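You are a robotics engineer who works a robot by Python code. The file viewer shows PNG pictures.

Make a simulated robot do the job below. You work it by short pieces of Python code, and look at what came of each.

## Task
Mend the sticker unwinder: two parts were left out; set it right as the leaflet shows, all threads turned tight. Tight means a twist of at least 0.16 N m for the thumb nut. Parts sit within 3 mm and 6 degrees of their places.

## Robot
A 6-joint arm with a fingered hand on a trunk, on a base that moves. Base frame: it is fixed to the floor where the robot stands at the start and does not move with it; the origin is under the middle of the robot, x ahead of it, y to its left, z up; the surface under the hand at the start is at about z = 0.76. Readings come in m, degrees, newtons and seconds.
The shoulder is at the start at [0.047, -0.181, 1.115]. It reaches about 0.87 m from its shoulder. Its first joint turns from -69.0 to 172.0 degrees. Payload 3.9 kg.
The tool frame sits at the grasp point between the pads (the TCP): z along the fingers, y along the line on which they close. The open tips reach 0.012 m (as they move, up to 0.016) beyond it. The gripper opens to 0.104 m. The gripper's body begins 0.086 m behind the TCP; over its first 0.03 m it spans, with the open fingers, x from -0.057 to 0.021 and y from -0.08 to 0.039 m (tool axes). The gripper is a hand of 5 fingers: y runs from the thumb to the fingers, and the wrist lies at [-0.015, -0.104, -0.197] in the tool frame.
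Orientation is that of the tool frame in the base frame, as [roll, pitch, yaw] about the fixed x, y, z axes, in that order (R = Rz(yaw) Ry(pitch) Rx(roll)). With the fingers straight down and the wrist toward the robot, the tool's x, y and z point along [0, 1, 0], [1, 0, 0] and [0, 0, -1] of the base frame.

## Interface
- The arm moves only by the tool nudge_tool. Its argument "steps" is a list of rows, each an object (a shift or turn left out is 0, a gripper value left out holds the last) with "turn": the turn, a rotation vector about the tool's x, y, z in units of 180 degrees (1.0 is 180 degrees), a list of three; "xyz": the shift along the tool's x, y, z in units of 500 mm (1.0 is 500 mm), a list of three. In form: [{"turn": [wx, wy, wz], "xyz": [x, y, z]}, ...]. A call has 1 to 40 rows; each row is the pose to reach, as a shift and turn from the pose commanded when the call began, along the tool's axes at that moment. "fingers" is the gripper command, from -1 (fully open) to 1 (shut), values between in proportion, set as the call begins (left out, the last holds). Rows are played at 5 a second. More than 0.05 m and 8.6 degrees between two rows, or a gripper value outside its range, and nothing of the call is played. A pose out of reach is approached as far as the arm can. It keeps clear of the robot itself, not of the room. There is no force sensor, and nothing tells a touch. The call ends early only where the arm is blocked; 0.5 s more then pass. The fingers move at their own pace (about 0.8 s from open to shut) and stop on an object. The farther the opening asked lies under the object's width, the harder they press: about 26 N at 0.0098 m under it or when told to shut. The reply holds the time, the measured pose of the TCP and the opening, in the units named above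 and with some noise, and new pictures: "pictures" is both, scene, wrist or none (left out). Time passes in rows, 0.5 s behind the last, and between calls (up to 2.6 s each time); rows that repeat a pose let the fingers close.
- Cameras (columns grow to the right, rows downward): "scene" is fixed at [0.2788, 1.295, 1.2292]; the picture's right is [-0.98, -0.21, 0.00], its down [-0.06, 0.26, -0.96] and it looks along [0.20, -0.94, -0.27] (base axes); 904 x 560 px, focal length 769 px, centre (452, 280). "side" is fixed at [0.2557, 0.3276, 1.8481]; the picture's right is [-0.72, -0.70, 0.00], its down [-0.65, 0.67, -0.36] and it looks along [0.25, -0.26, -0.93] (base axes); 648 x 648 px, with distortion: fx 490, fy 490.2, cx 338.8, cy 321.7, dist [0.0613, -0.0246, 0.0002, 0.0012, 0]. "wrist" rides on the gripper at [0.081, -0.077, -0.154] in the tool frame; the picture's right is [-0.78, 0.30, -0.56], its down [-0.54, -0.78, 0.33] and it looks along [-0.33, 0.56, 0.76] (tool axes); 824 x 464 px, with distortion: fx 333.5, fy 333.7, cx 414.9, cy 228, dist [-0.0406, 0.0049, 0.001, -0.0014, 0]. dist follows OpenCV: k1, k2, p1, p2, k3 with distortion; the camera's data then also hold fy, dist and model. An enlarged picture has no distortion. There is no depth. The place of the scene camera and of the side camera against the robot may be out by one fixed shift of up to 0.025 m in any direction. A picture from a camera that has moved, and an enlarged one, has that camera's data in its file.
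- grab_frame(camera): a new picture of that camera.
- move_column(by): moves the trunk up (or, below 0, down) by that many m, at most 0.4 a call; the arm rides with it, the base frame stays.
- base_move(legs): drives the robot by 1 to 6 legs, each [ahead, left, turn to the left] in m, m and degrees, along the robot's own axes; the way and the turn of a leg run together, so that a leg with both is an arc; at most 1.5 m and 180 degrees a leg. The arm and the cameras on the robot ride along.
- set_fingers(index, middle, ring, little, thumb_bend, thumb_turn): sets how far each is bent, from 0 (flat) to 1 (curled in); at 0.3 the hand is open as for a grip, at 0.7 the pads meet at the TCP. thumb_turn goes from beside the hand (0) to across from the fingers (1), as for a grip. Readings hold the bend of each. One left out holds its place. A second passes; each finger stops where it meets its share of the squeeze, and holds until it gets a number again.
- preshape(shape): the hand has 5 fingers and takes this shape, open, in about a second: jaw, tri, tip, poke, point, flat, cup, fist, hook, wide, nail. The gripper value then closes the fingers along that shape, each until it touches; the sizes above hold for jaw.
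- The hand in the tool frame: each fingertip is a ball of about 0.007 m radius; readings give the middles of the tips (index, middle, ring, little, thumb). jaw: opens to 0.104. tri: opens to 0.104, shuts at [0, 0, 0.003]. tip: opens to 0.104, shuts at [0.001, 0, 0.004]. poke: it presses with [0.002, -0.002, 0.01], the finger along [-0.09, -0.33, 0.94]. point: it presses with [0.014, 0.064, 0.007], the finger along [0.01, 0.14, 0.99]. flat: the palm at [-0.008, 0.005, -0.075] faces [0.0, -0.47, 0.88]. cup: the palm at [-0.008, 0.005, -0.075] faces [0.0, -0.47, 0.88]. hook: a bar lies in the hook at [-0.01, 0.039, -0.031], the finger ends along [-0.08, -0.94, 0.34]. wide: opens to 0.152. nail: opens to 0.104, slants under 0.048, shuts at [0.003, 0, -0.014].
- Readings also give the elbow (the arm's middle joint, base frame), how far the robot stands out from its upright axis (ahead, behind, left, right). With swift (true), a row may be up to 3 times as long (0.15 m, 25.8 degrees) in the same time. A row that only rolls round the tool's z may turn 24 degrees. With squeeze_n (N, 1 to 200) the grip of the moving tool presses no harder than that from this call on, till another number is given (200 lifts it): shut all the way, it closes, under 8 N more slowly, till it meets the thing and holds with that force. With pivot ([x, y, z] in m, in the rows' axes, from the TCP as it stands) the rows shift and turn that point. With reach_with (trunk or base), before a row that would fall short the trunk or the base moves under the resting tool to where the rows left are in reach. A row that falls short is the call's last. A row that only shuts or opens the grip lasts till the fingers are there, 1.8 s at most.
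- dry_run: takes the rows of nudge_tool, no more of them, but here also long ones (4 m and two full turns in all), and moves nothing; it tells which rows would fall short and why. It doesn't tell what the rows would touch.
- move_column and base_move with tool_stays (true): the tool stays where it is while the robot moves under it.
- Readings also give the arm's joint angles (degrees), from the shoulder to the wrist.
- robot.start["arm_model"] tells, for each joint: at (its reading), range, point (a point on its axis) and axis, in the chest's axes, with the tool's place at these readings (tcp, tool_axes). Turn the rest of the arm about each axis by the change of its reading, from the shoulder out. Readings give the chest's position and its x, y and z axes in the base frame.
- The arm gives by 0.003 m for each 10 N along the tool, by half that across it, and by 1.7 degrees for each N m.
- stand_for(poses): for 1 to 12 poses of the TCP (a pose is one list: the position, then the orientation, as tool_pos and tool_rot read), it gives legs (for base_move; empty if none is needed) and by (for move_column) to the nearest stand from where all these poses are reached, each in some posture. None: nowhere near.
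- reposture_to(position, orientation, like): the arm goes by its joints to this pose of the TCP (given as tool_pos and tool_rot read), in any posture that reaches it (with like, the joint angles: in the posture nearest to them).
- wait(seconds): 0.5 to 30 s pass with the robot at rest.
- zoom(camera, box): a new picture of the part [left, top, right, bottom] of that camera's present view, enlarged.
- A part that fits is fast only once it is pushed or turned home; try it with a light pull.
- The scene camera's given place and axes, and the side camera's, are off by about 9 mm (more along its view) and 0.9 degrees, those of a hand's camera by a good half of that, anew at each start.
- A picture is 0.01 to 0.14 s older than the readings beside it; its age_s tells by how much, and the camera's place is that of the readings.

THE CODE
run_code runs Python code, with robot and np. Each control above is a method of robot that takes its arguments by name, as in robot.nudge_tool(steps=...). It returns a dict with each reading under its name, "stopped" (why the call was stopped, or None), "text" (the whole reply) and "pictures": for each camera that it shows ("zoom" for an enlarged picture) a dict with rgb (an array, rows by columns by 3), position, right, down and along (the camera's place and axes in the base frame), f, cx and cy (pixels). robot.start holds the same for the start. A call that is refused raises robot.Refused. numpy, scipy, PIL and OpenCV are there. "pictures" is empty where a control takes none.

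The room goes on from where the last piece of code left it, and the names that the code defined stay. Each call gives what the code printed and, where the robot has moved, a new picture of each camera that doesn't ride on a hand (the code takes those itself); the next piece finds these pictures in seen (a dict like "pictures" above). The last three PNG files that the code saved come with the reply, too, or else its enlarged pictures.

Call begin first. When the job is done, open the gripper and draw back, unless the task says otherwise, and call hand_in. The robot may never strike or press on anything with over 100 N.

Request:
begin()

```text
The code runs in /workdir/runs/start0.
t: 0.0
tool_pos: [0.5229, -0.4869, 1.0656]
tool_rot: [-180.0, -0.1, 90.1]
opening: 0.1034
shape: jaw
bend: [0.3, 0.3, 0.3, 0.3, 0.3, 0.97]
fingertips: [[0.006, 0.0584, 0.0024], [-0.0107, 0.0598, 0.0041], [-0.0281, 0.0586, -0.0004], [-0.044, 0.0569, -0.0186], [-0.0002, -0.059, 0.0022]]
joint angles: [-0.9, 128.2, 0.0, 96.9, 121.8, -40.0, 8.4]
elbow: [0.1096, -0.4412, 1.3117]
trunk travel left (down, up): [-0.225, 0.232]
robot x, y, heading: [0.0001, -0.0007, 0.1]
stands out: [0.598, 0.284, 0.284, 0.549]
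chest position: [0.0095, -0.0042, 1.1185]
chest axes: [[0.9898, 0.0006, -0.1427], [0.0, 1.0, 0.0039], [0.1427, -0.0038, 0.9898]]
at 0 s; pictures: scene, side
```

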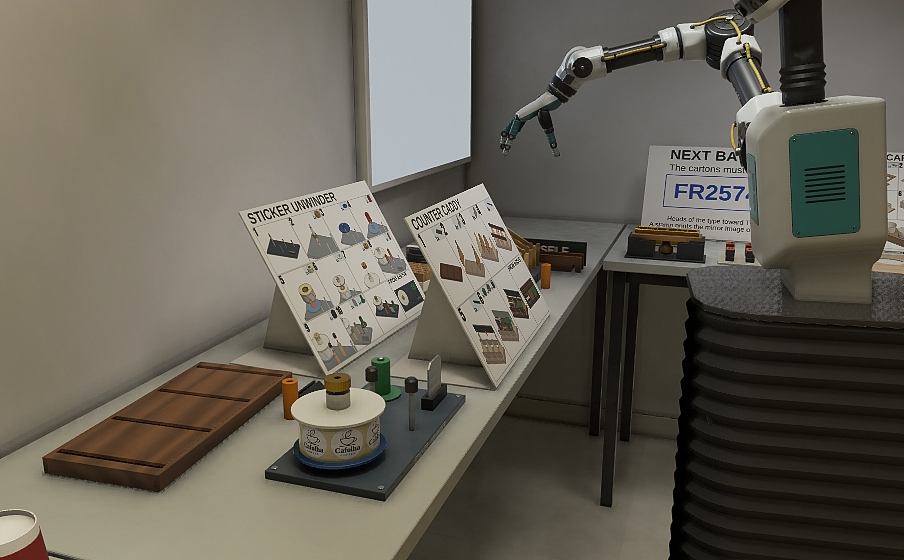

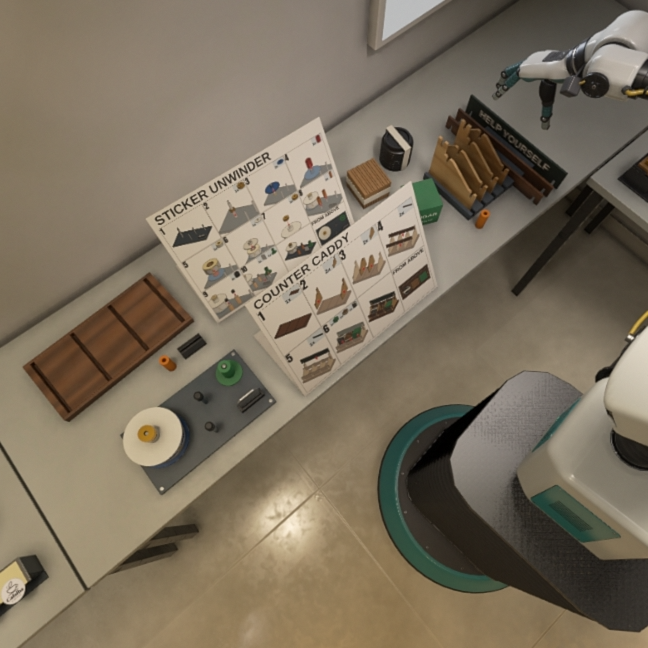

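```python
from PIL import Image
import json
def save(p,name):
    Image.fromarray(p['rgb']).save(name)
print({k:v for k,v in robot.start.items() if k not in('pictures','text')})
r=robot.zoom(camera='side',box=[140,110,360,330]); save(r['pictures']['zoom'],'a.png')
r=robot.zoom(camera='scene',box=[230,170,440,380]); save(r['pictures']['zoom'],'b.png')
r=robot.zoom(camera='scene',box=[250,340,480,510]); save(r['pictures']['zoom'],'c.png')
```

```text
{'stopped': None, 't': 0.0, 'tool_pos': [0.5229, -0.4869, 1.0656], 'tool_rot': [-180.0, -0.1, 90.1], 'opening': 0.1034, 'shape': 'jaw', 'bend': [0.3, 0.3, 0.3, 0.3, 0.3, 0.97], 'fingertips': [[0.006, 0.0584, 0.0024], [-0.0107, 0.0598, 0.0041], [-0.0281, 0.0586, -0.0004], [-0.044, 0.0569, -0.0186], [-0.0002, -0.059, 0.0022]], 'joint angles': [-0.9, 128.2, 0.0, 96.9, 121.8, -40.0, 8.4], 'elbow': [0.1096, -0.4412, 1.3117], 'trunk travel left (down, up)': [-0.225, 0.232], 'robot x, y, heading': [0.0001, -0.0007, 0.1], 'stands out': [0.598, 0.284, 0.284, 0.549], 'chest position': [0.0095, -0.0042, 1.1185], 'chest axes': [[0.9898, 0.0006, -0.1427], [0.0, 1.0, 0.0039], [0.1427, -0.0038, 0.9898]], 'arm_model': {'at': [-0.9, 128.21, 0.0, 96.88, 121.79, -40.0, 8.44], 'range': [[-66.0, 170.0], [-23.0, 147.0], [0.0, 0.0], [2.0, 144.0], [-164.0, 164.0], [-115.0, 115.0], [-172.0, 172.0]], 'point': [[0.0382, -0.1073, 0.0013], [0.0381, -0.177, 0.0016], [0.039, -0.2548, 0.0633], [0.0708, -0.4362, 0.2068], [0.1708, -0.4504, 0.2166], [0.3815, -0.4922, 0.2052], [0.4205, -0.4925, 0.1665]], 'axis': [[-0.0006, -1.0, 0.0038], [-0.9999, 0.0006, 0.0142], [0.0, 0.0, 0.0], [0.0115, 0.6216, 0.7833], [0.9917, 0.0933, -0.0886], [0.1028, -0.9885, 0.1104], [0.71, -0.0048, -0.7042]], 'slides': [False, False, False, False, False, False, False], 'tcp': [0.5131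, -0.4784, 0.0248], 'tool_axes': [[0.0005, 1.0, -0.0063], [0.9897, 0.0004, 0.1432], [0.1432, -0.0063, -0.9897]]}}
at 0 s; pictures: a.png, b.png, c.png
```

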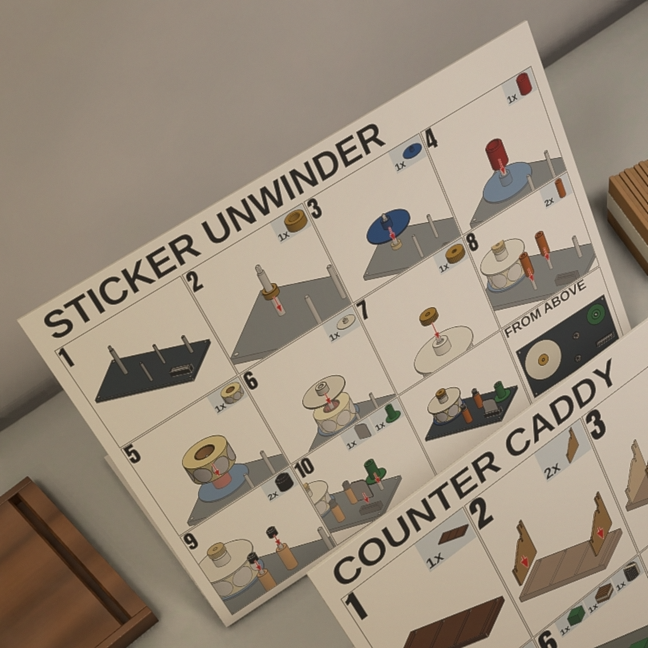

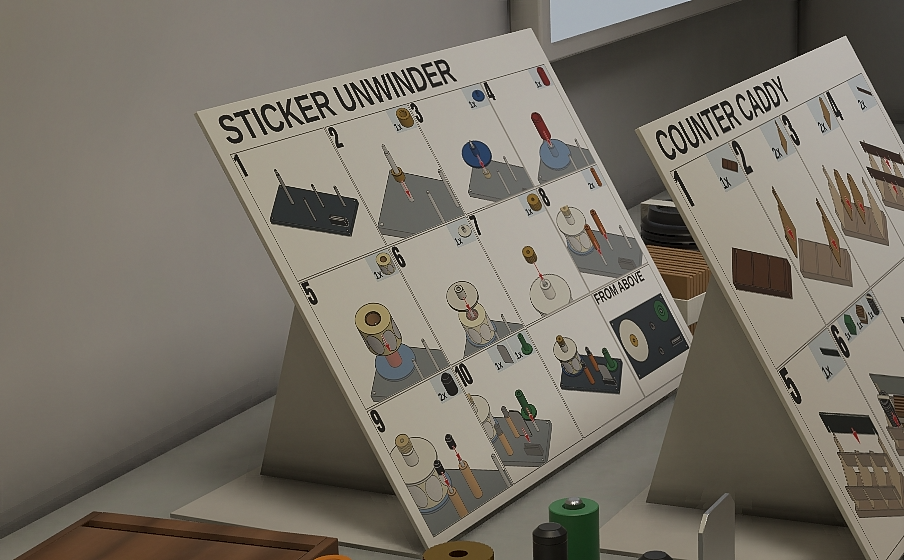

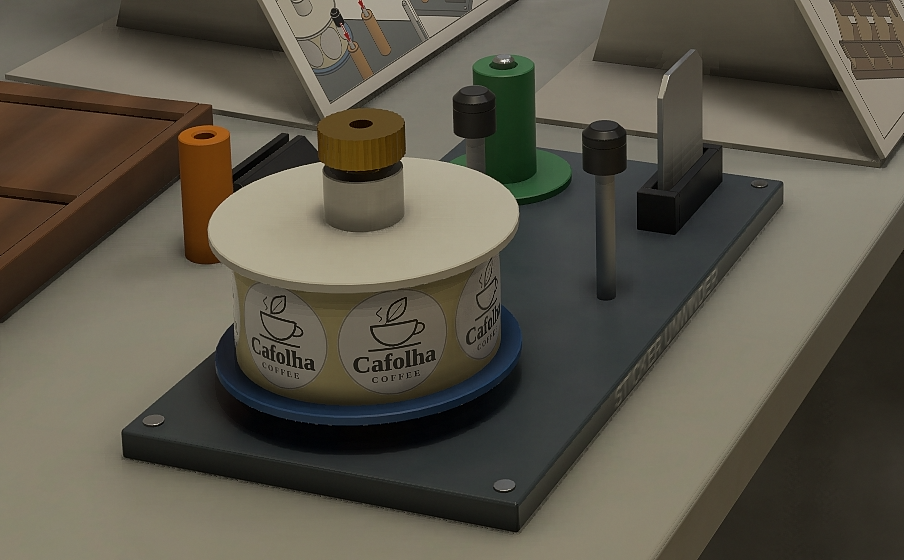

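```python
r=robot.zoom(camera='side',box=[250,150,360,260]); save(r['pictures']['zoom'],'a.png')
r=robot.zoom(camera='side',box=[180,220,290,330]); save(r['pictures']['zoom'],'b.png')
r=robot.zoom(camera='side',box=[160,160,270,270]); save(r['pictures']['zoom'],'c.png')
```

```text
at 0 s; pictures: a.png, b.png, c.png
```

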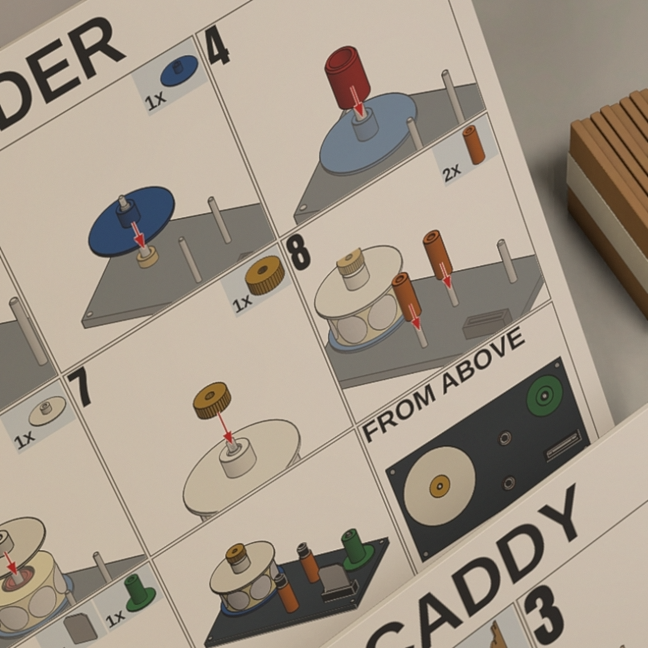

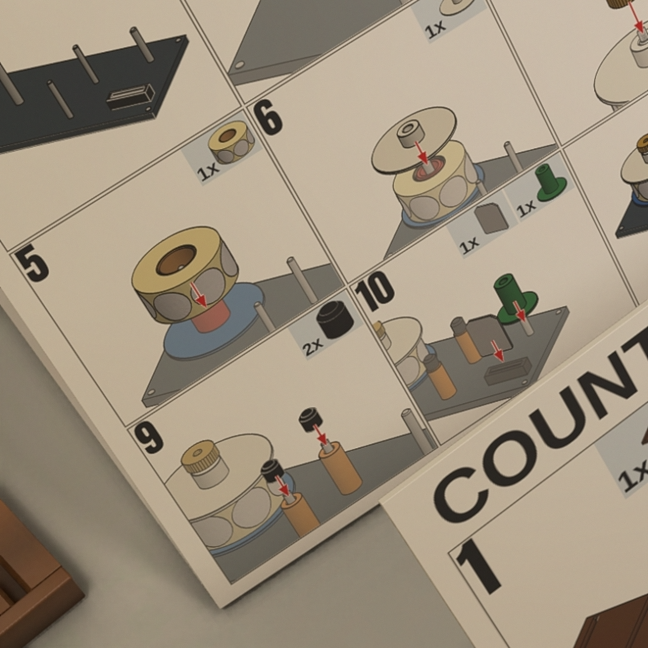

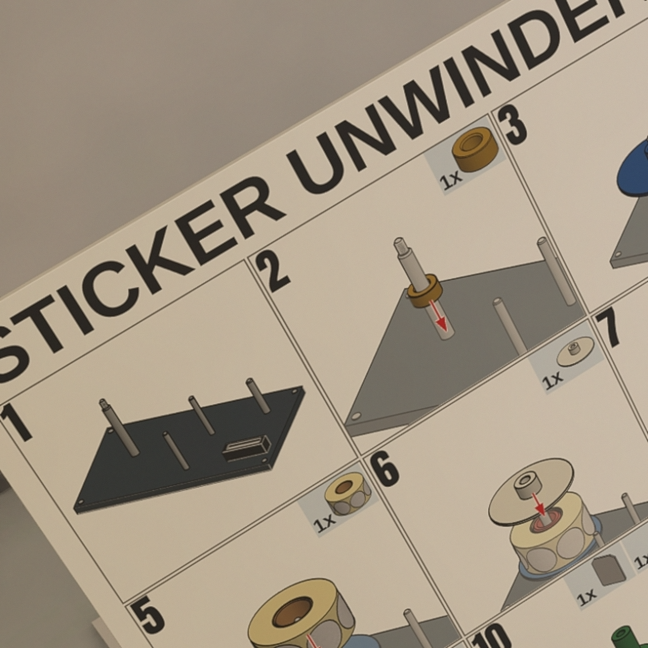

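```python
r=robot.zoom(camera='side',box=[110,325,285,500]); save(r['pictures']['zoom'],'a.png')
r=robot.zoom(camera='side',box=[400,90,580,270]); save(r['pictures']['zoom'],'b.png')
r=robot.zoom(camera='scene',box=[470,210,620,310]); save(r['pictures']['zoom'],'c.png')
```

```text
at 0 s; pictures: a.png, b.png, c.png
```

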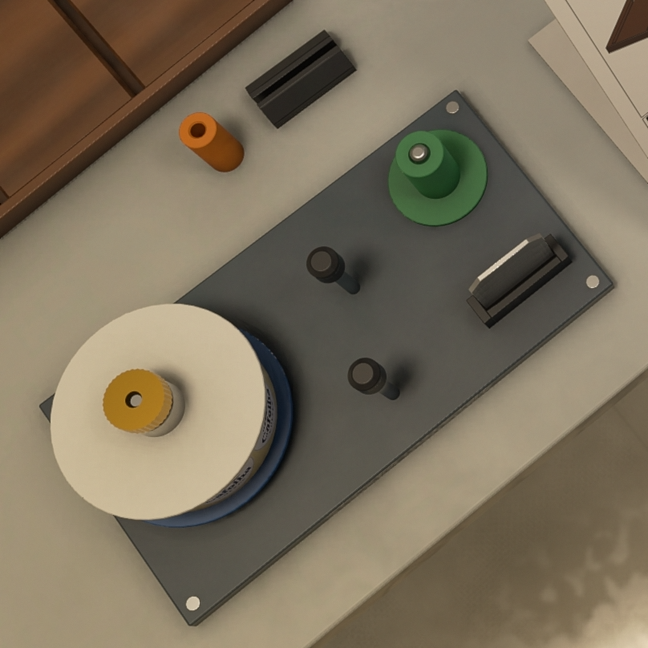

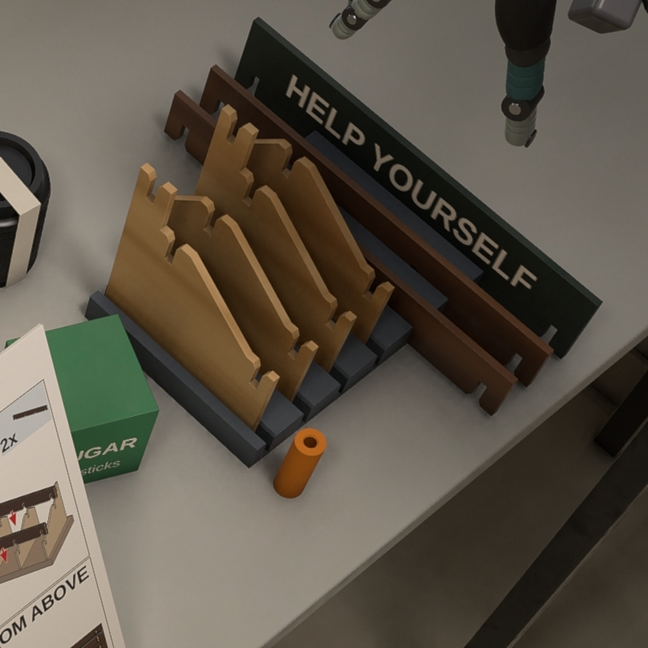

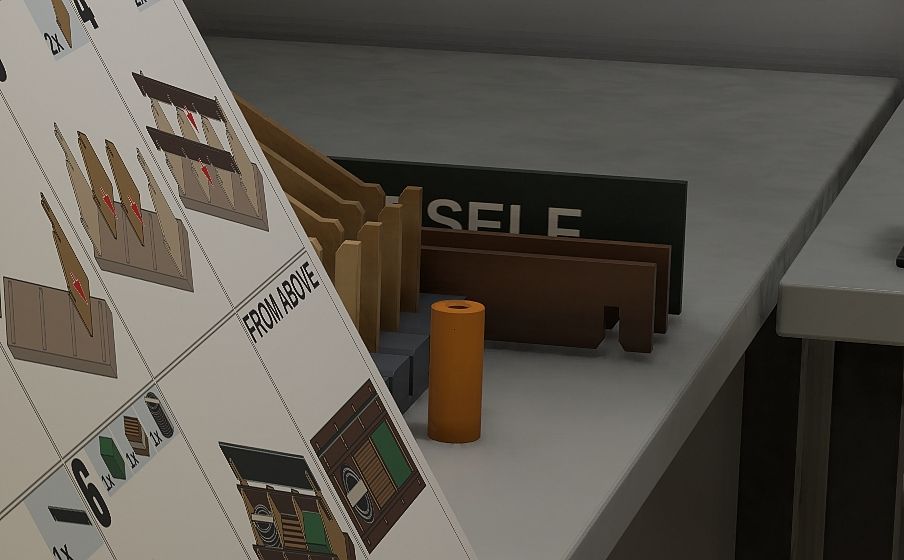

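```python
Z={}
def zoom(cam,box,name):
    r=robot.zoom(camera=cam,box=box); p=r['pictures']['zoom']; save(p,name+'.png'); Z[name]=p; return p
p=zoom('scene',[300,350,450,443],'sc1')
print({k:v for k,v in p.items() if k!='rgb'})
p=zoom('scene',[260,400,410,505],'sc2')
r=robot.grab_frame(camera='wrist'); w=r['pictures']['wrist']; save(w,'w.png')
print({k:v for k,v in w.items() if k!='rgb'})
print({k:v for k,v in robot.start['pictures']['side'].items() if k!='rgb'})
print({k:v for k,v in robot.start['pictures']['scene'].items() if k!='rgb'})
```

```text
{'position': array([0.2788, 1.295 , 1.2292]), 'right': array([-0.9779, -0.2092,  0.    ]), 'down': array([-0.0567,  0.2649, -0.9626]), 'along': array([ 0.2014, -0.9413, -0.2709]), 'f': 4632.3, 'cx': 915.7, 'cy': -421.5, 'age_s': 0.025}
{'position': array([ 0.4444, -0.4047,  1.2193]), 'right': array([ 0.2967, -0.7762,  0.5563]), 'down': array([-0.776 , -0.5355, -0.3333]), 'along': array([ 0.5566, -0.3328, -0.7612]), 'f': 333.5, 'cx': 414.9, 'cy': 228.0, 'fy': 333.7, 'dist': array([-0.0406,  0.0049,  0.001 , -0.0014,  0.    ]), 'model': 'radial', 'age_s': 0.017}
{'position': array([0.2557, 0.3276, 1.8481]), 'right': array([-0.7152, -0.6989,  0.    ]), 'down': array([-0.6529,  0.6682, -0.3567]), 'along': array([ 0.2493, -0.2551, -0.9342]), 'f': 490.0, 'cx': 338.8, 'cy': 321.7, 'fy': 490.2, 'dist': array([ 0.0613, -0.0246,  0.0002,  0.0012,  0.    ]), 'model': 'radial', 'age_s': 0.02}
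{'position': array([0.2788, 1.295 , 1.2292]), 'right': array([-0.9779, -0.2092,  0.    ]), 'down': array([-0.0567,  0.2649, -0.9626]), 'along': array([ 0.2014, -0.9413, -0.2709]), 'f': 769.3, 'cx': 452.0, 'cy': 280.0, 'age_s': 0.025}
at 0 s; pictures: sc1.png, sc2.png, w.png
```

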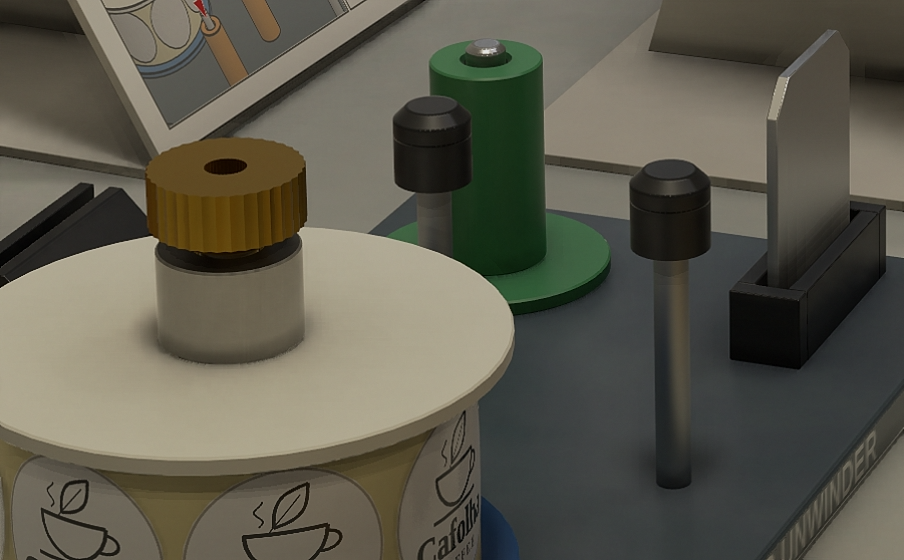

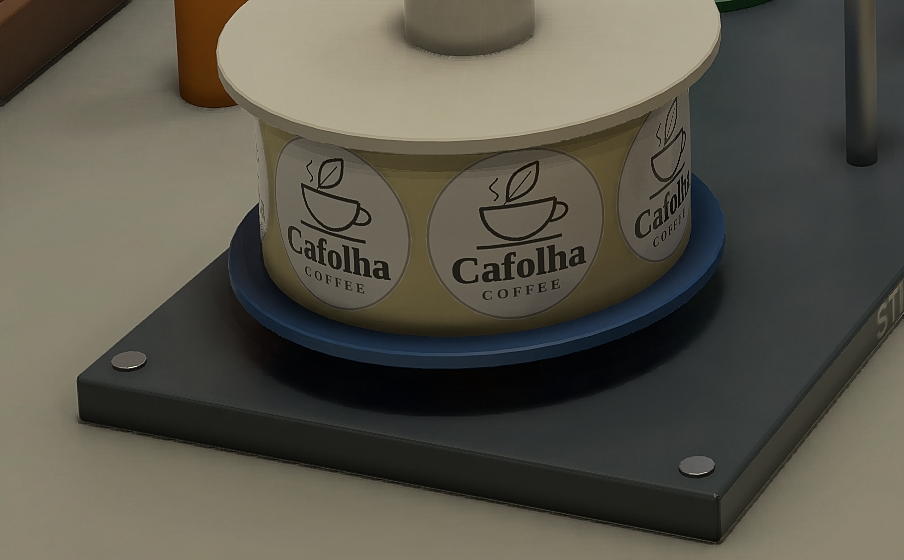

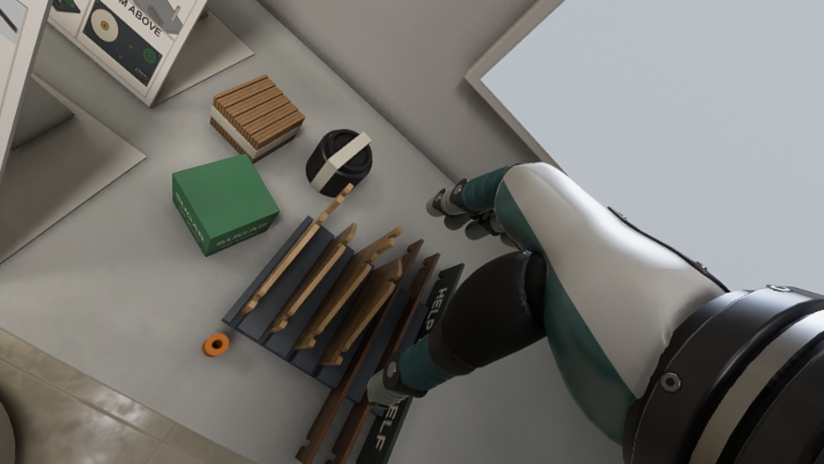

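```python
import cv2
from scipy.spatial.transform import Rotation as Rot
np.set_printoptions(precision=4,suppress=True)
def ray(p,u,v):
    fy=p.get('fy',p['f'])
    if 'dist' in p and p['dist'] is not None:
        K=np.array([[p['f'],0,p['cx']],[0,fy,p['cy']],[0,0,1.]])
        x,y=cv2.undistortPoints(np.array([[[u,v]]],float),K,np.array(p['dist'],float))[0,0]
    else:
        x=(u-p['cx'])/p['f']; y=(v-p['cy'])/fy
    d=x*np.array(p['right'])+y*np.array(p['down'])+np.array(p['along'])
    return np.array(p['position'],float),d/np.linalg.norm(d)
def proj(p,X):
    X=np.array(X,float)-p['position']
    c=np.array([X@p['right'],X@p['down'],X@p['along']])
    fy=p.get('fy',p['f'])
    if 'dist' in p and p['dist'] is not None:
        K=np.array([[p['f'],0,p['cx']],[0,fy,p['cy']],[0,0,1.]])
        return cv2.projectPoints(c.reshape(1,1,3),np.zeros(3),np.zeros(3),K,np.array(p['dist'],float))[0][0,0]
    return np.array([p['cx']+p['f']*c[0]/c[2],p['cy']+fy*c[1]/c[2]])
def tri(rays):
    A=np.zeros((3,3));b=np.zeros(3)
    for o,d in rays:
        M=np.eye(3)-np.outer(d,d);A+=M;b+=M@o
    X=np.linalg.solve(A,b)
    return X,[float(np.linalg.norm((np.eye(3)-np.outer(d,d))@(X-o))) for o,d in rays]
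def onz(p,u,v,z):
    o,d=ray(p,u,v); return o+d*(z-o[2])/d[2]
sd=zoom('side',[110,325,285,500],'sd1')
sc=zoom('scene',[250,340,480,510],'sc0')
pts={'nut':((135,399),(361,124)),'capA':((322,261),(474,92)),'capB':((363,373),(604,126)),'green':((419,152),(504,60)),'roller1top':((198,130),(205,135)),
'scr1':((193,603),(504,485)),'scr2':((593,282),(759,183)),'pinBbase':((392,392),(606,296)),'roll1base':((227,156),(206,256))}
for k,(a,b) in pts.items():
    print(k,*tri([ray(sd,*a),ray(sc,*b)]))
sd2=zoom('side',[400,90,580,270],'sd2')
sc3=zoom('scene',[470,210,620,310],'sc3')
print(tri([ray(sd2,310,441),ray(sc3,458,306)]))
print(tri([ray(sd2,310,441),ray(sc3,458,306),ray(w,217,345)]))
print(tri([ray(sd2,290,484),ray(sc3,455,436)]))
```

```text
nut [0.6074 0.4849 0.8701] [0.014687750765344123, 0.014687750765344202]
capA [0.6036 0.3708 0.8377] [0.016436928443863404, 0.01643692844386347]
capB [0.541  0.3956 0.8377] [0.015475416795448064, 0.015475416795448251]
green [0.6174 0.2911 0.8205] [0.01799609607480743, 0.0179960960748077]
roller1top [0.7245 0.3715 0.8097] [0.01789660512549249, 0.017896605125492675]
scr1 [0.5345 0.5498 0.7674] [0.01337484501297606, 0.013374845012976106]
scr2 [0.5053 0.2706 0.7612] [0.01687543543531018, 0.01687543543531043]
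pinBbase [0.5418 0.3962 0.7638] [0.016147239155291773, 0.016147239155291853]
roll1base [0.7261 0.3725 0.7532] [0.01692594508690023, 0.016925945086900273]
(array([ 0.4521, -0.4235,  0.789 ]), [0.0270562786156227, 0.027056278615622823])
(array([ 0.4618, -0.4254,  0.7879]), [0.017787665762942124, 0.0363880056282761, 0.018640347142166093])
(array([ 0.4517, -0.4249,  0.7328]), [0.02710211324735446, 0.02710211324735442])
at 0 s; pictures: sc0.png, sd2.png, sc3.png
```

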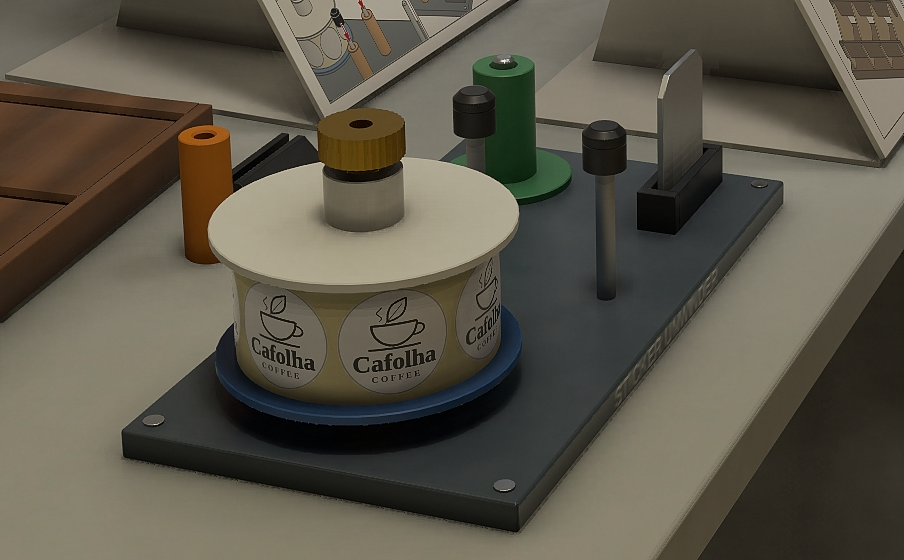

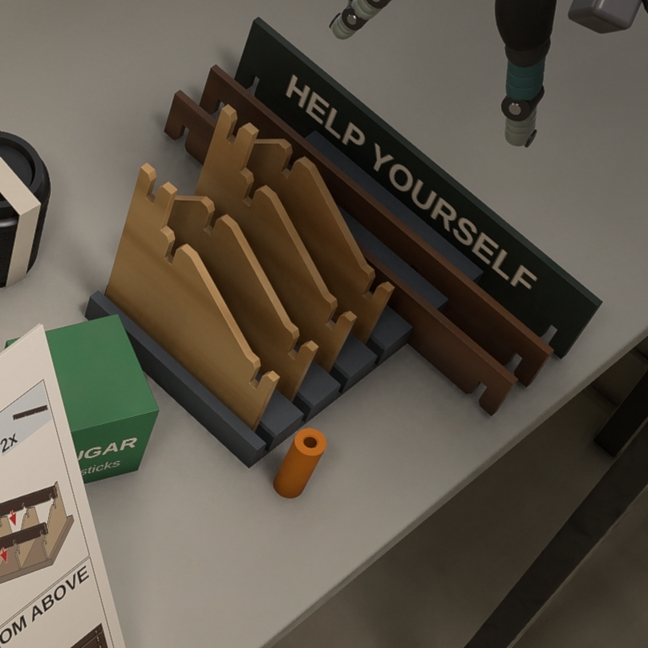

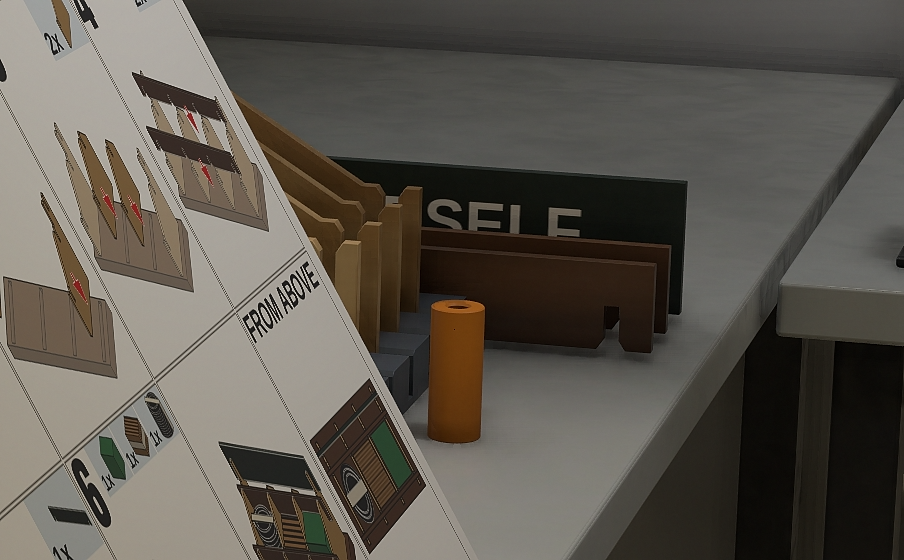

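```python
import time
L=[]
for i in range(6):
    r=robot.grab_frame(camera='wrist')
    if i==0: print(r['text']); print(r.keys())
    L.append(list(r['pictures']['wrist']['position'])+list(r['pictures']['wrist']['along']))
print(np.array(L))
r=robot.preshape(shape='tri'); print(r['text'])
r=robot.nudge_tool(steps=[{'xyz':[0,0,0]}]*4,fingers=0.6,pictures='wrist'); print(r['text'])
save(r['pictures']['wrist'],'w.png')
p=zoom('scene',[470,60,630,180],'h1')
```

```text
taken
dict_keys(['stopped', 'text', 'taken', 'pictures'])
[[ 0.4444 -0.4047  1.2193  0.5566 -0.3328 -0.7612]
 [ 0.4444 -0.4047  1.2193  0.5566 -0.3328 -0.7612]
 [ 0.4444 -0.4047  1.2193  0.5566 -0.3328 -0.7612]
 [ 0.4444 -0.4047  1.2193  0.5566 -0.3328 -0.7612]
 [ 0.4444 -0.4047  1.2193  0.5566 -0.3328 -0.7612]
 [ 0.4444 -0.4047  1.2193  0.5566 -0.3328 -0.7612]]
t: 0.9
tool_pos: [0.5229, -0.4872, 1.0655]
tool_rot: [-180.0, -0.1, 90.1]
opening: 0.102
shape: tri
bend: [0.31, 0.3, 0.92, 0.92, 0.3, 0.97]
fingertips: [[0.0091, 0.0581, 0.0032], [-0.0093, 0.0593, 0.0041], [-0.0245, -0.0084, -0.0505], [-0.0366, -0.0089, -0.0561], [-0.0002, -0.059, 0.0022]]
joint angles: [-1.0, 128.3, 0.0, 96.7, 122.1, -40.0, 8.2]
elbow: [0.1112, -0.4407, 1.3147]
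trunk travel left (down, up): [-0.225, 0.232]
robot x, y, heading: [0.0001, -0.0007, 0.1]
stands out: [0.598, 0.284, 0.284, 0.55]
chest position: [0.0095, -0.0042, 1.1185]
chest axes: [[0.9898, 0.0006, -0.1427], [0.0, 1.0, 0.0039], [0.1427, -0.0038, 0.9898]]
t: 3.8
tool_pos: [0.521, -0.4853, 1.0676]
tool_rot: [-180.0, -0.2, 90.1]
opening: 0.0212
shape: tri
bend: [0.62, 0.62, 0.95, 0.96, 0.62, 1.0]
fingertips: [[0.0082, 0.0185, 0.0038], [-0.0092, 0.0177, 0.0041], [-0.0247, -0.0071, -0.0561], [-0.0367, -0.0079, -0.062], [0.0, -0.0183, 0.003]]
joint angles: [-0.3, 128.1, 0.0, 97.3, 121.4, -40.4, 8.9]
elbow: [0.1075, -0.4428, 1.3113]
joints allow a turn about the tool's z of: [70.0, 0.0]
trunk travel left (down, up): [-0.225, 0.232]
robot x, y, heading: [0.0001, -0.0007, 0.1]
stands out: [0.577, 0.284, 0.284, 0.548]
chest position: [0.0094, -0.0042, 1.1186]
chest axes: [[0.9898, 0.0006, -0.1426], [0.0, 1.0, 0.0039], [0.1426, -0.0038, 0.9898]]
at 4 s; pictures: scene, side, w.png, h1.png
```

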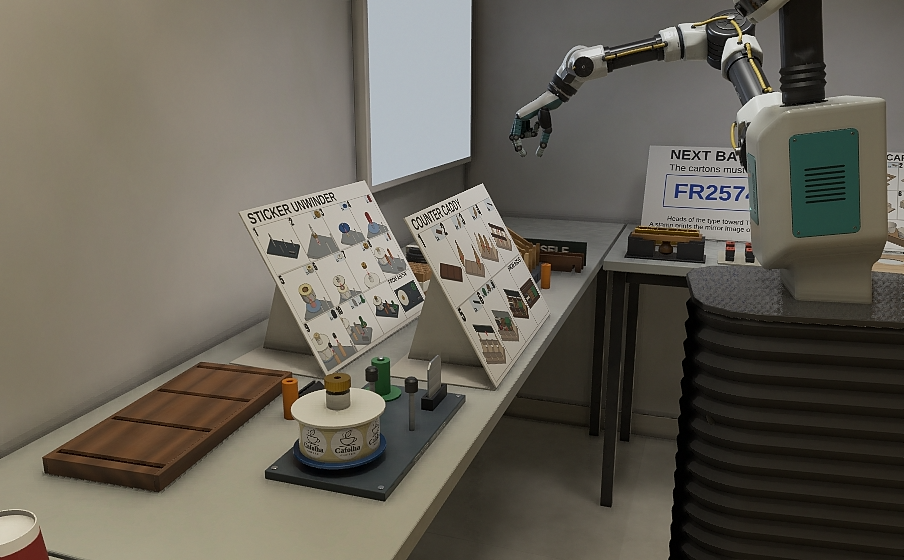

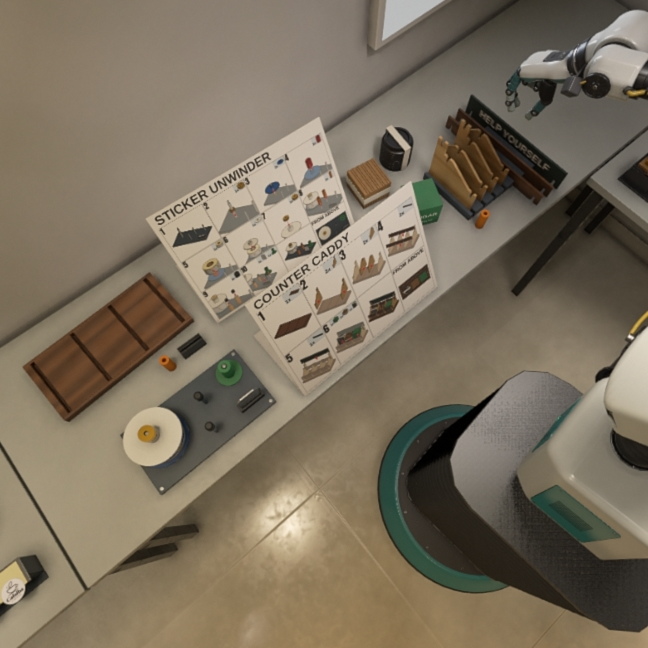

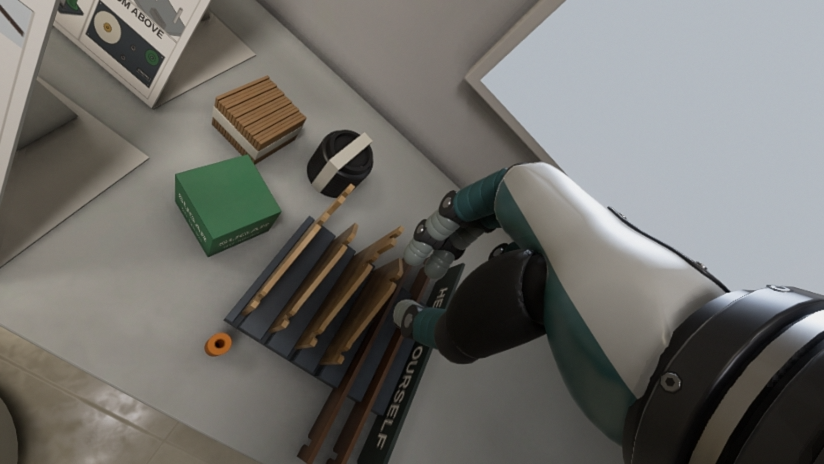

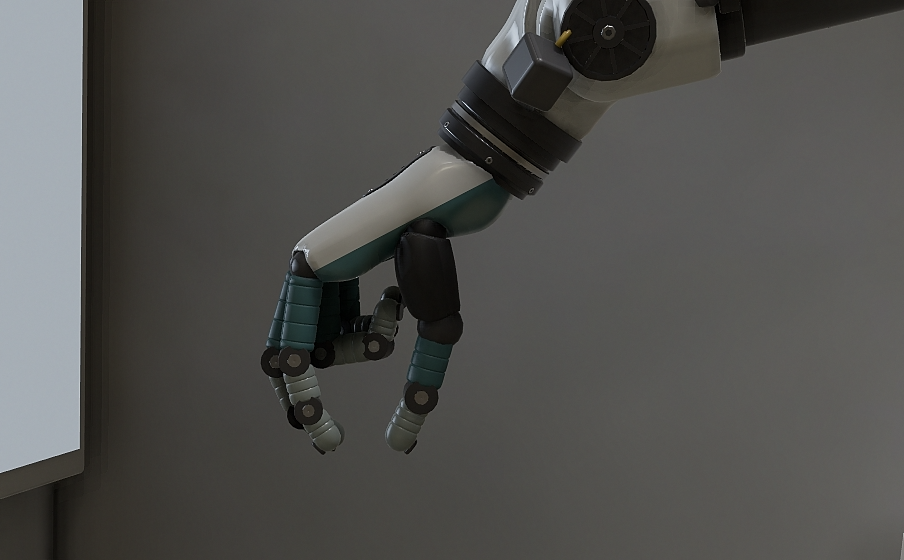

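```python
S={}
def upd(r):
    if 'tool_pos' in r:
        S['r']=r; S['p']=np.array(r['tool_pos']); S['R']=Rot.from_euler('xyz',r['tool_rot'],degrees=True).as_matrix()
    if r.get('stopped'): print('STOPPED:',r['stopped'])
    return r
def Rz(yaw,tilt=0,roll=0):
    # fingers down, yaw 90 = wrist toward the robot
    return Rot.from_euler('xyz',[180,0,yaw],degrees=True).as_matrix()@Rot.from_euler('xy',[tilt,roll],degrees=True).as_matrix()
def eul(R): return Rot.from_matrix(R).as_euler('xyz',degrees=True)
def rows_to(pos,R,step=0.03,astep=6,hold=0,p0=None,R0=None):
    p0=S['p'] if p0 is None else p0; R0=S['R'] if R0 is None else R0
    d=R0.T@(np.array(pos)-p0); w=Rot.from_matrix(R0.T@R).as_rotvec()
    n=max(1,int(np.ceil(np.linalg.norm(d)/step)),int(np.ceil(np.degrees(np.linalg.norm(w))/astep)))
    rows=[{'xyz':list(d*(i+1)/n/0.5),'turn':list(w*(i+1)/n/np.pi)} for i in range(n)]
    return rows+[rows[-1]]*hold
def dry(pos,R):
    d=S['R'].T@(np.array(pos)-S['p']); w=Rot.from_matrix(S['R'].T@R).as_rotvec()
    r=robot.dry_run(steps=[{'xyz':list(d/0.5),'turn':list(w/np.pi)}]); return r['text']
L=[]
for i in range(6):
    r=upd(robot.wait(seconds=0.5)); L.append(r['tool_pos']+r['tool_rot']+r['robot x, y, heading'])
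print(np.array(L))
for pos,yaw in [((0.46,-0.40,0.82),90),((0.46,-0.40,0.82),60),((0.46,-0.40,0.82),120),((0.46,-0.40,0.82),150),((0.46,-0.40,0.82),180),((0.46,-0.40,1.0),120),((0.46,-0.40,1.0),60)]:
    print(pos,yaw,dry(pos,Rz(yaw)))
```

```text
[[   0.5212   -0.4858    1.0676 -180.       -0.1      90.1       0.0001
    -0.0007    0.1   ]
 [   0.5212   -0.4858    1.0677 -180.       -0.1      90.1       0.0001
    -0.0007    0.1   ]
 [   0.5212   -0.4858    1.0677 -180.       -0.1      90.1       0.0001
    -0.0007    0.1   ]
 [   0.5212   -0.4858    1.0677 -180.       -0.1      90.1       0.0001
    -0.0007    0.1   ]
 [   0.5212   -0.4858    1.0677 -180.       -0.1      90.1       0.0001
    -0.0007    0.1   ]
 [   0.5212   -0.4858    1.0677 -180.       -0.1      90.1       0.0001
    -0.0007    0.1   ]]
(0.46, -0.4, 0.82) 90 would fall short: row 1 (row 1: the arm can't take that pose from this posture; short by 0.14 m and 0.0 degrees; another posture of the arm reaches the last pose; with reach_with the robot looks for a place from which the rows are in reach)
fingertips at the last pose, as now bent (base frame): [[0.478, -0.391, 0.815], [0.478, -0.409, 0.815], [0.453, -0.425, 0.875], [0.452, -0.437, 0.881], [0.442, -0.4, 0.816]]
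(0.46, -0.4, 0.82) 60 every row is in reach
fingertips at the last pose, as now bent (base frame): [[0.48, -0.401, 0.815], [0.471, -0.417, 0.815], [0.441, -0.418, 0.875], [0.434, -0.428, 0.881], [0.444, -0.391, 0.816]]
(0.46, -0.4, 0.82) 120 would fall short: row 1 (row 1: the arm can't take that pose from this posture; short by 0.123 m and 14.0 degrees; another posture of the arm reaches the last pose; with reach_with the robot looks for a place from which the rows are in reach)
fingertips at the last pose, as now bent (base frame): [[0.471, -0.383, 0.815], [0.48, -0.399, 0.815], [0.466, -0.425, 0.875], [0.471, -0.436, 0.881], [0.444, -0.409, 0.816]]
(0.46, -0.4, 0.82) 150 would fall short: row 1 (row 1: joint 4 at its end (1 is at the shoulder); short by 0.057 m and 13.0 degrees; another posture of the arm reaches the last pose; with reach_with the robot looks for a place from which the rows are in reach)
fingertips at the last pose, as now bent (base frame): [[0.461, -0.38, 0.815], [0.477, -0.389, 0.815], [0.478, -0.418, 0.875], [0.488, -0.425, 0.881], [0.451, -0.415, 0.816]]
(0.46, -0.4, 0.82) 180 would fall short: row 1 (row 1: joint 4 at its end (1 is at the shoulder); short by 0.135 m and 46.0 degrees; another posture of the arm reaches the last pose; with reach_with the robot looks for a place from which the rows are in reach)
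fingertips at the last pose, as now bent (base frame): [[0.451, -0.382, 0.815], [0.469, -0.382, 0.815], [0.485, -0.407, 0.875], [0.497, -0.408, 0.881], [0.46, -0.418, 0.816]]
(0.46, -0.4, 1.0) 120 would fall short: row 1 (row 1: the arm can't take that pose from this posture; short by 0.009 m and 2.0 degrees; another posture of the arm reaches the last pose; with reach_with the robot looks for a place from which the rows are in reach)
fingertips at the last pose, as now bent (base frame): [[0.471, -0.383, 0.995], [0.48, -0.398, 0.995], [0.466, -0.425, 1.055], [0.471, -0.436, 1.061], [0.444, -0.409, 0.996]]
(0.46, -0.4, 1.0) 60 every row is in reach
fingertips at the last pose, as now bent (base frame): [[0.48, -0.401, 0.995], [0.471, -0.416, 0.995], [0.441, -0.418, 1.055], [0.434, -0.428, 1.061], [0.444, -0.391, 0.996]]
at 7 s; pictures: scene, side
```

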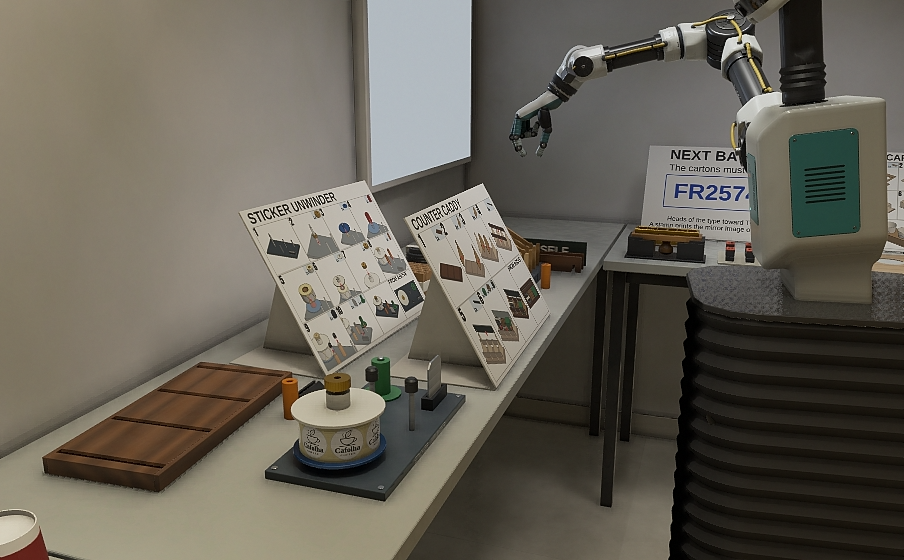

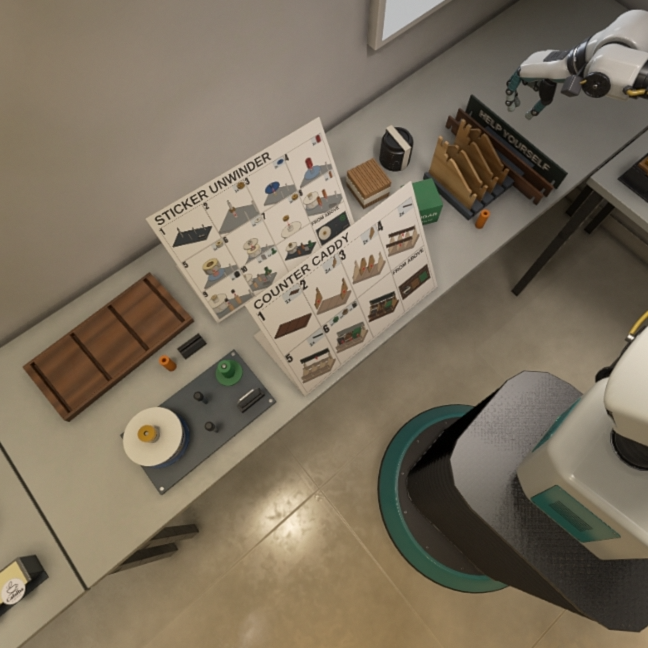

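```python
AM=robot.start['arm_model']
q0=np.array(AM['at']); RNG=np.array(AM['range']); PT=np.array(AM['point']); AX=np.array(AM['axis'])
TA=np.array(AM['tool_axes'])
Cax=np.array(robot.start['chest axes']); Cp=np.array(robot.start['chest position'])
print(Cp+Cax.T@np.array(AM['tcp']), Cp+Cax@np.array(AM['tcp']))
print(Cax.T@TA.T, Cax.T@TA)
def fk(q,full=False):
    R=np.eye(3);t=np.zeros(3);pts=[];axs=[]
    for i in range(7):
        if i==2: continue
        a=R@AX[i]/np.linalg.norm(AX[i]); p=R@PT[i]+t
        pts.append(p);axs.append(a)
        Ri=Rot.from_rotvec(a*np.radians(q[i]-q0[i])).as_matrix()
        R=Ri@R; t=Ri@(t-p)+p
    P=R@np.array(AM['tcp'])+t; Rt=R@TA.T
    if full: return P,Rt,np.array(pts),np.array(axs)
    return P,Rt
r=S['r']; P,Rt=fk(r['joint angles']); Ca=np.array(r['chest axes']).T
print(np.array(r['chest position'])+Ca@P, eul(Ca@Rt))
```

```text
[ 0.5209 -0.4824  1.068 ] [ 0.5135 -0.4825  1.2181]
[[-0.0004  1.      0.0005]
 [ 1.      0.0004 -0.0025]
 [-0.0024  0.0005 -1.0001]] [[ 0.0209  0.9889 -0.1475]
 [ 0.9892  0.001   0.147 ]
 [ 0.1455 -0.1489 -0.9781]]
[ 0.5196 -0.4814  1.0704] [179.9935   0.1415  90.0497]
at 7 s; pictures: none, as the robot has not moved
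```

```python
from scipy.optimize import least_squares
IDX=[0,1,3,4,5,6]
def fkfast(x):
    q=np.zeros(7);q[IDX]=x;return fk(q)
def ik(P,R,seed,Cp_=None,Ca_=None):
    Cp_=np.array(S['r']['chest position']) if Cp_ is None else Cp_
    Ca_=np.array(S['r']['chest axes']).T if Ca_ is None else Ca_
    Pc=Ca_.T@(np.array(P)-Cp_);Rc=Ca_.T@R
    def f(x):
        p,r=fkfast(x); return np.r_[p-Pc,0.3*Rot.from_matrix(r@Rc.T).as_rotvec()]
    s=least_squares(f,np.clip(np.array(seed)[IDX],RNG[IDX,0]+.1,RNG[IDX,1]-.1),bounds=(RNG[IDX,0],RNG[IDX,1]),max_nfev=60)
    q=np.zeros(7);q[IDX]=s.x
    sv=np.linalg.svd(s.jac*180/np.pi,compute_uv=False)
    _,_,pts,_=fk(q,True)
    return q,np.linalg.norm(s.fun),sv[-1],Cp_+Ca_@pts[2]
rng=np.random.default_rng(0)
def allik(P,R,n=14,**k):
    out=[]
    for i in range(n):
        s=rng.uniform(RNG[:,0],RNG[:,1]+1e-9)
        q,e,m,el=ik(P,R,s,**k)
        if e<1e-3 and not any(np.abs(q-o[0]).max()<3 for o in out): out.append((q,m,el))
    return out
t=time.time()
for P in [(0.46,-0.40,0.82),(0.55,-0.3,0.86),(0.55,-0.15,0.86),(0.55,0.0,0.86)]:
  for yaw in [30,60,90,120,150]:
    print(P,yaw)
    for q,m,el in allik(P,Rz(yaw)): print('    ',q.round(0),round(m,3),el.round(2))
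print(time.time()-t)
```

```text
(0.46, -0.4, 0.82) 30
     [  23.   52.    0.  113. -159.  107. -115.] 0.078 [ 0.13 -0.44  0.92]
     [  23.   21.    0.  115.  -11. -110.   53.] 0.084 [ 0.15 -0.3   0.82]
     [-35. 130.   0. 126.  47. -58. 143.] 0.085 [ 0.21 -0.44  1.25]
     [ -37.  147.    0.  105. -107.   41.  -53.] 0.072 [ 0.26 -0.36  1.29]
(0.46, -0.4, 0.82) 60
     [ 11.  42.   0. 124.  19. -93.  47.] 0.05 [ 0.09 -0.4   0.87]
     [  12.   69.    0.  111. -137.   77. -129.] 0.058 [ 0.08 -0.49  1.  ]
     [-28. 106.   0. 126.  31. -53. 105.] 0.055 [ 0.13 -0.5   1.17]
(0.46, -0.4, 0.82) 90
     [ -17.  103.    0.  102. -100.   27. -154.] 0.026 [ 0.11 -0.5   1.17]
(0.46, -0.4, 0.82) 120
     [-24. 100.   0.  94. -48.  28. 128.] 0.031 [ 0.1  -0.51  1.15]
     [ -5.  85.   0. 115.  84. -43.  -7.] 0.008 [ 0.07 -0.51  1.08]
     [  6.  73.   0.  90. -87.  57. 144.] 0.04 [ 0.07 -0.5   1.01]
(0.46, -0.4, 0.82) 150
     [ 24.  58.   0.  76. -89.  86. 110.] 0.073 [ 0.12 -0.46  0.95]
     [ 20.  62.   0. 101.  92. -82. -47.] 0.058 [ 0.11 -0.47  0.97]
(0.55, -0.3, 0.86) 30
     [  42.   -3.    0.   97.  -36. -107.   43.] 0.143 [ 0.26 -0.17  0.86]
(0.55, -0.3, 0.86) 60
     [  38.    4.    0.  107.  -13. -104.   22.] 0.113 [ 0.24 -0.21  0.84]
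(0.55, -0.3, 0.86) 90
     [ -35.  146.    0.   96.  -74.    5. -140.] 0.018 [ 0.26 -0.36  1.29]
     [  35.   17.    0.  112.   17. -101.    7.] 0.094 [ 0.22 -0.28  0.85]
     [-35. 138.   0. 113.  23. -17. 116.] 0.057 [ 0.24 -0.4   1.27]
(0.55, -0.3, 0.86) 120
     [  38.   41.    0.   88. -121.   86.  153.] 0.11 [ 0.2  -0.4   0.91]
     [ 37.  28.   0. 108.  46. -98. -13.] 0.094 [ 0.21 -0.34  0.87]
(0.55, -0.3, 0.86) 150
     [  47.   37.    0.   72. -114.   99.  119.] 0.107 [ 0.24 -0.38  0.93]
     [-44. 138.   0.  89.  21.  37.  68.] 0.1 [ 0.26 -0.4   1.24]
     [  44.   30.    0.   96.   64. -106.  -41.] 0.1 [ 0.24 -0.35  0.9 ]
(0.55, -0.15, 0.86) 30
(0.55, -0.15, 0.86) 60
(0.55, -0.15, 0.86) 90
     [  38.  -18.    0.  110.  -18. -101.   -6.] 0.111 [ 0.23 -0.08  0.85]
(0.55, -0.15, 0.86) 120
     [  40.   -6.    0.  111.   13. -109.  -21.] 0.101 [ 0.24 -0.15  0.85]
     [  40.   18.    0.  101. -144.   98.  161.] 0.129 [ 0.24 -0.28  0.86]
(0.55, -0.15, 0.86) 150
     [  44.    3.    0.  104.   39. -115.  -37.] 0.11 [ 0.27 -0.2   0.87]
     [  46.   18.    0.   87. -130.  102.  132.] 0.138 [ 0.26 -0.29  0.88]
(0.55, 0.0, 0.86) 30
(0.55, 0.0, 0.86) 60
(0.55, 0.0, 0.86) 90
(0.55, 0.0, 0.86) 120
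(0.55, 0.0, 0.86) 150
     [  46.   -5.    0.   90. -152.  104.  135.] 0.14 [ 0.27 -0.15  0.87]
18.391708374023438
at 7 s; pictures: none, as the robot has not moved
```

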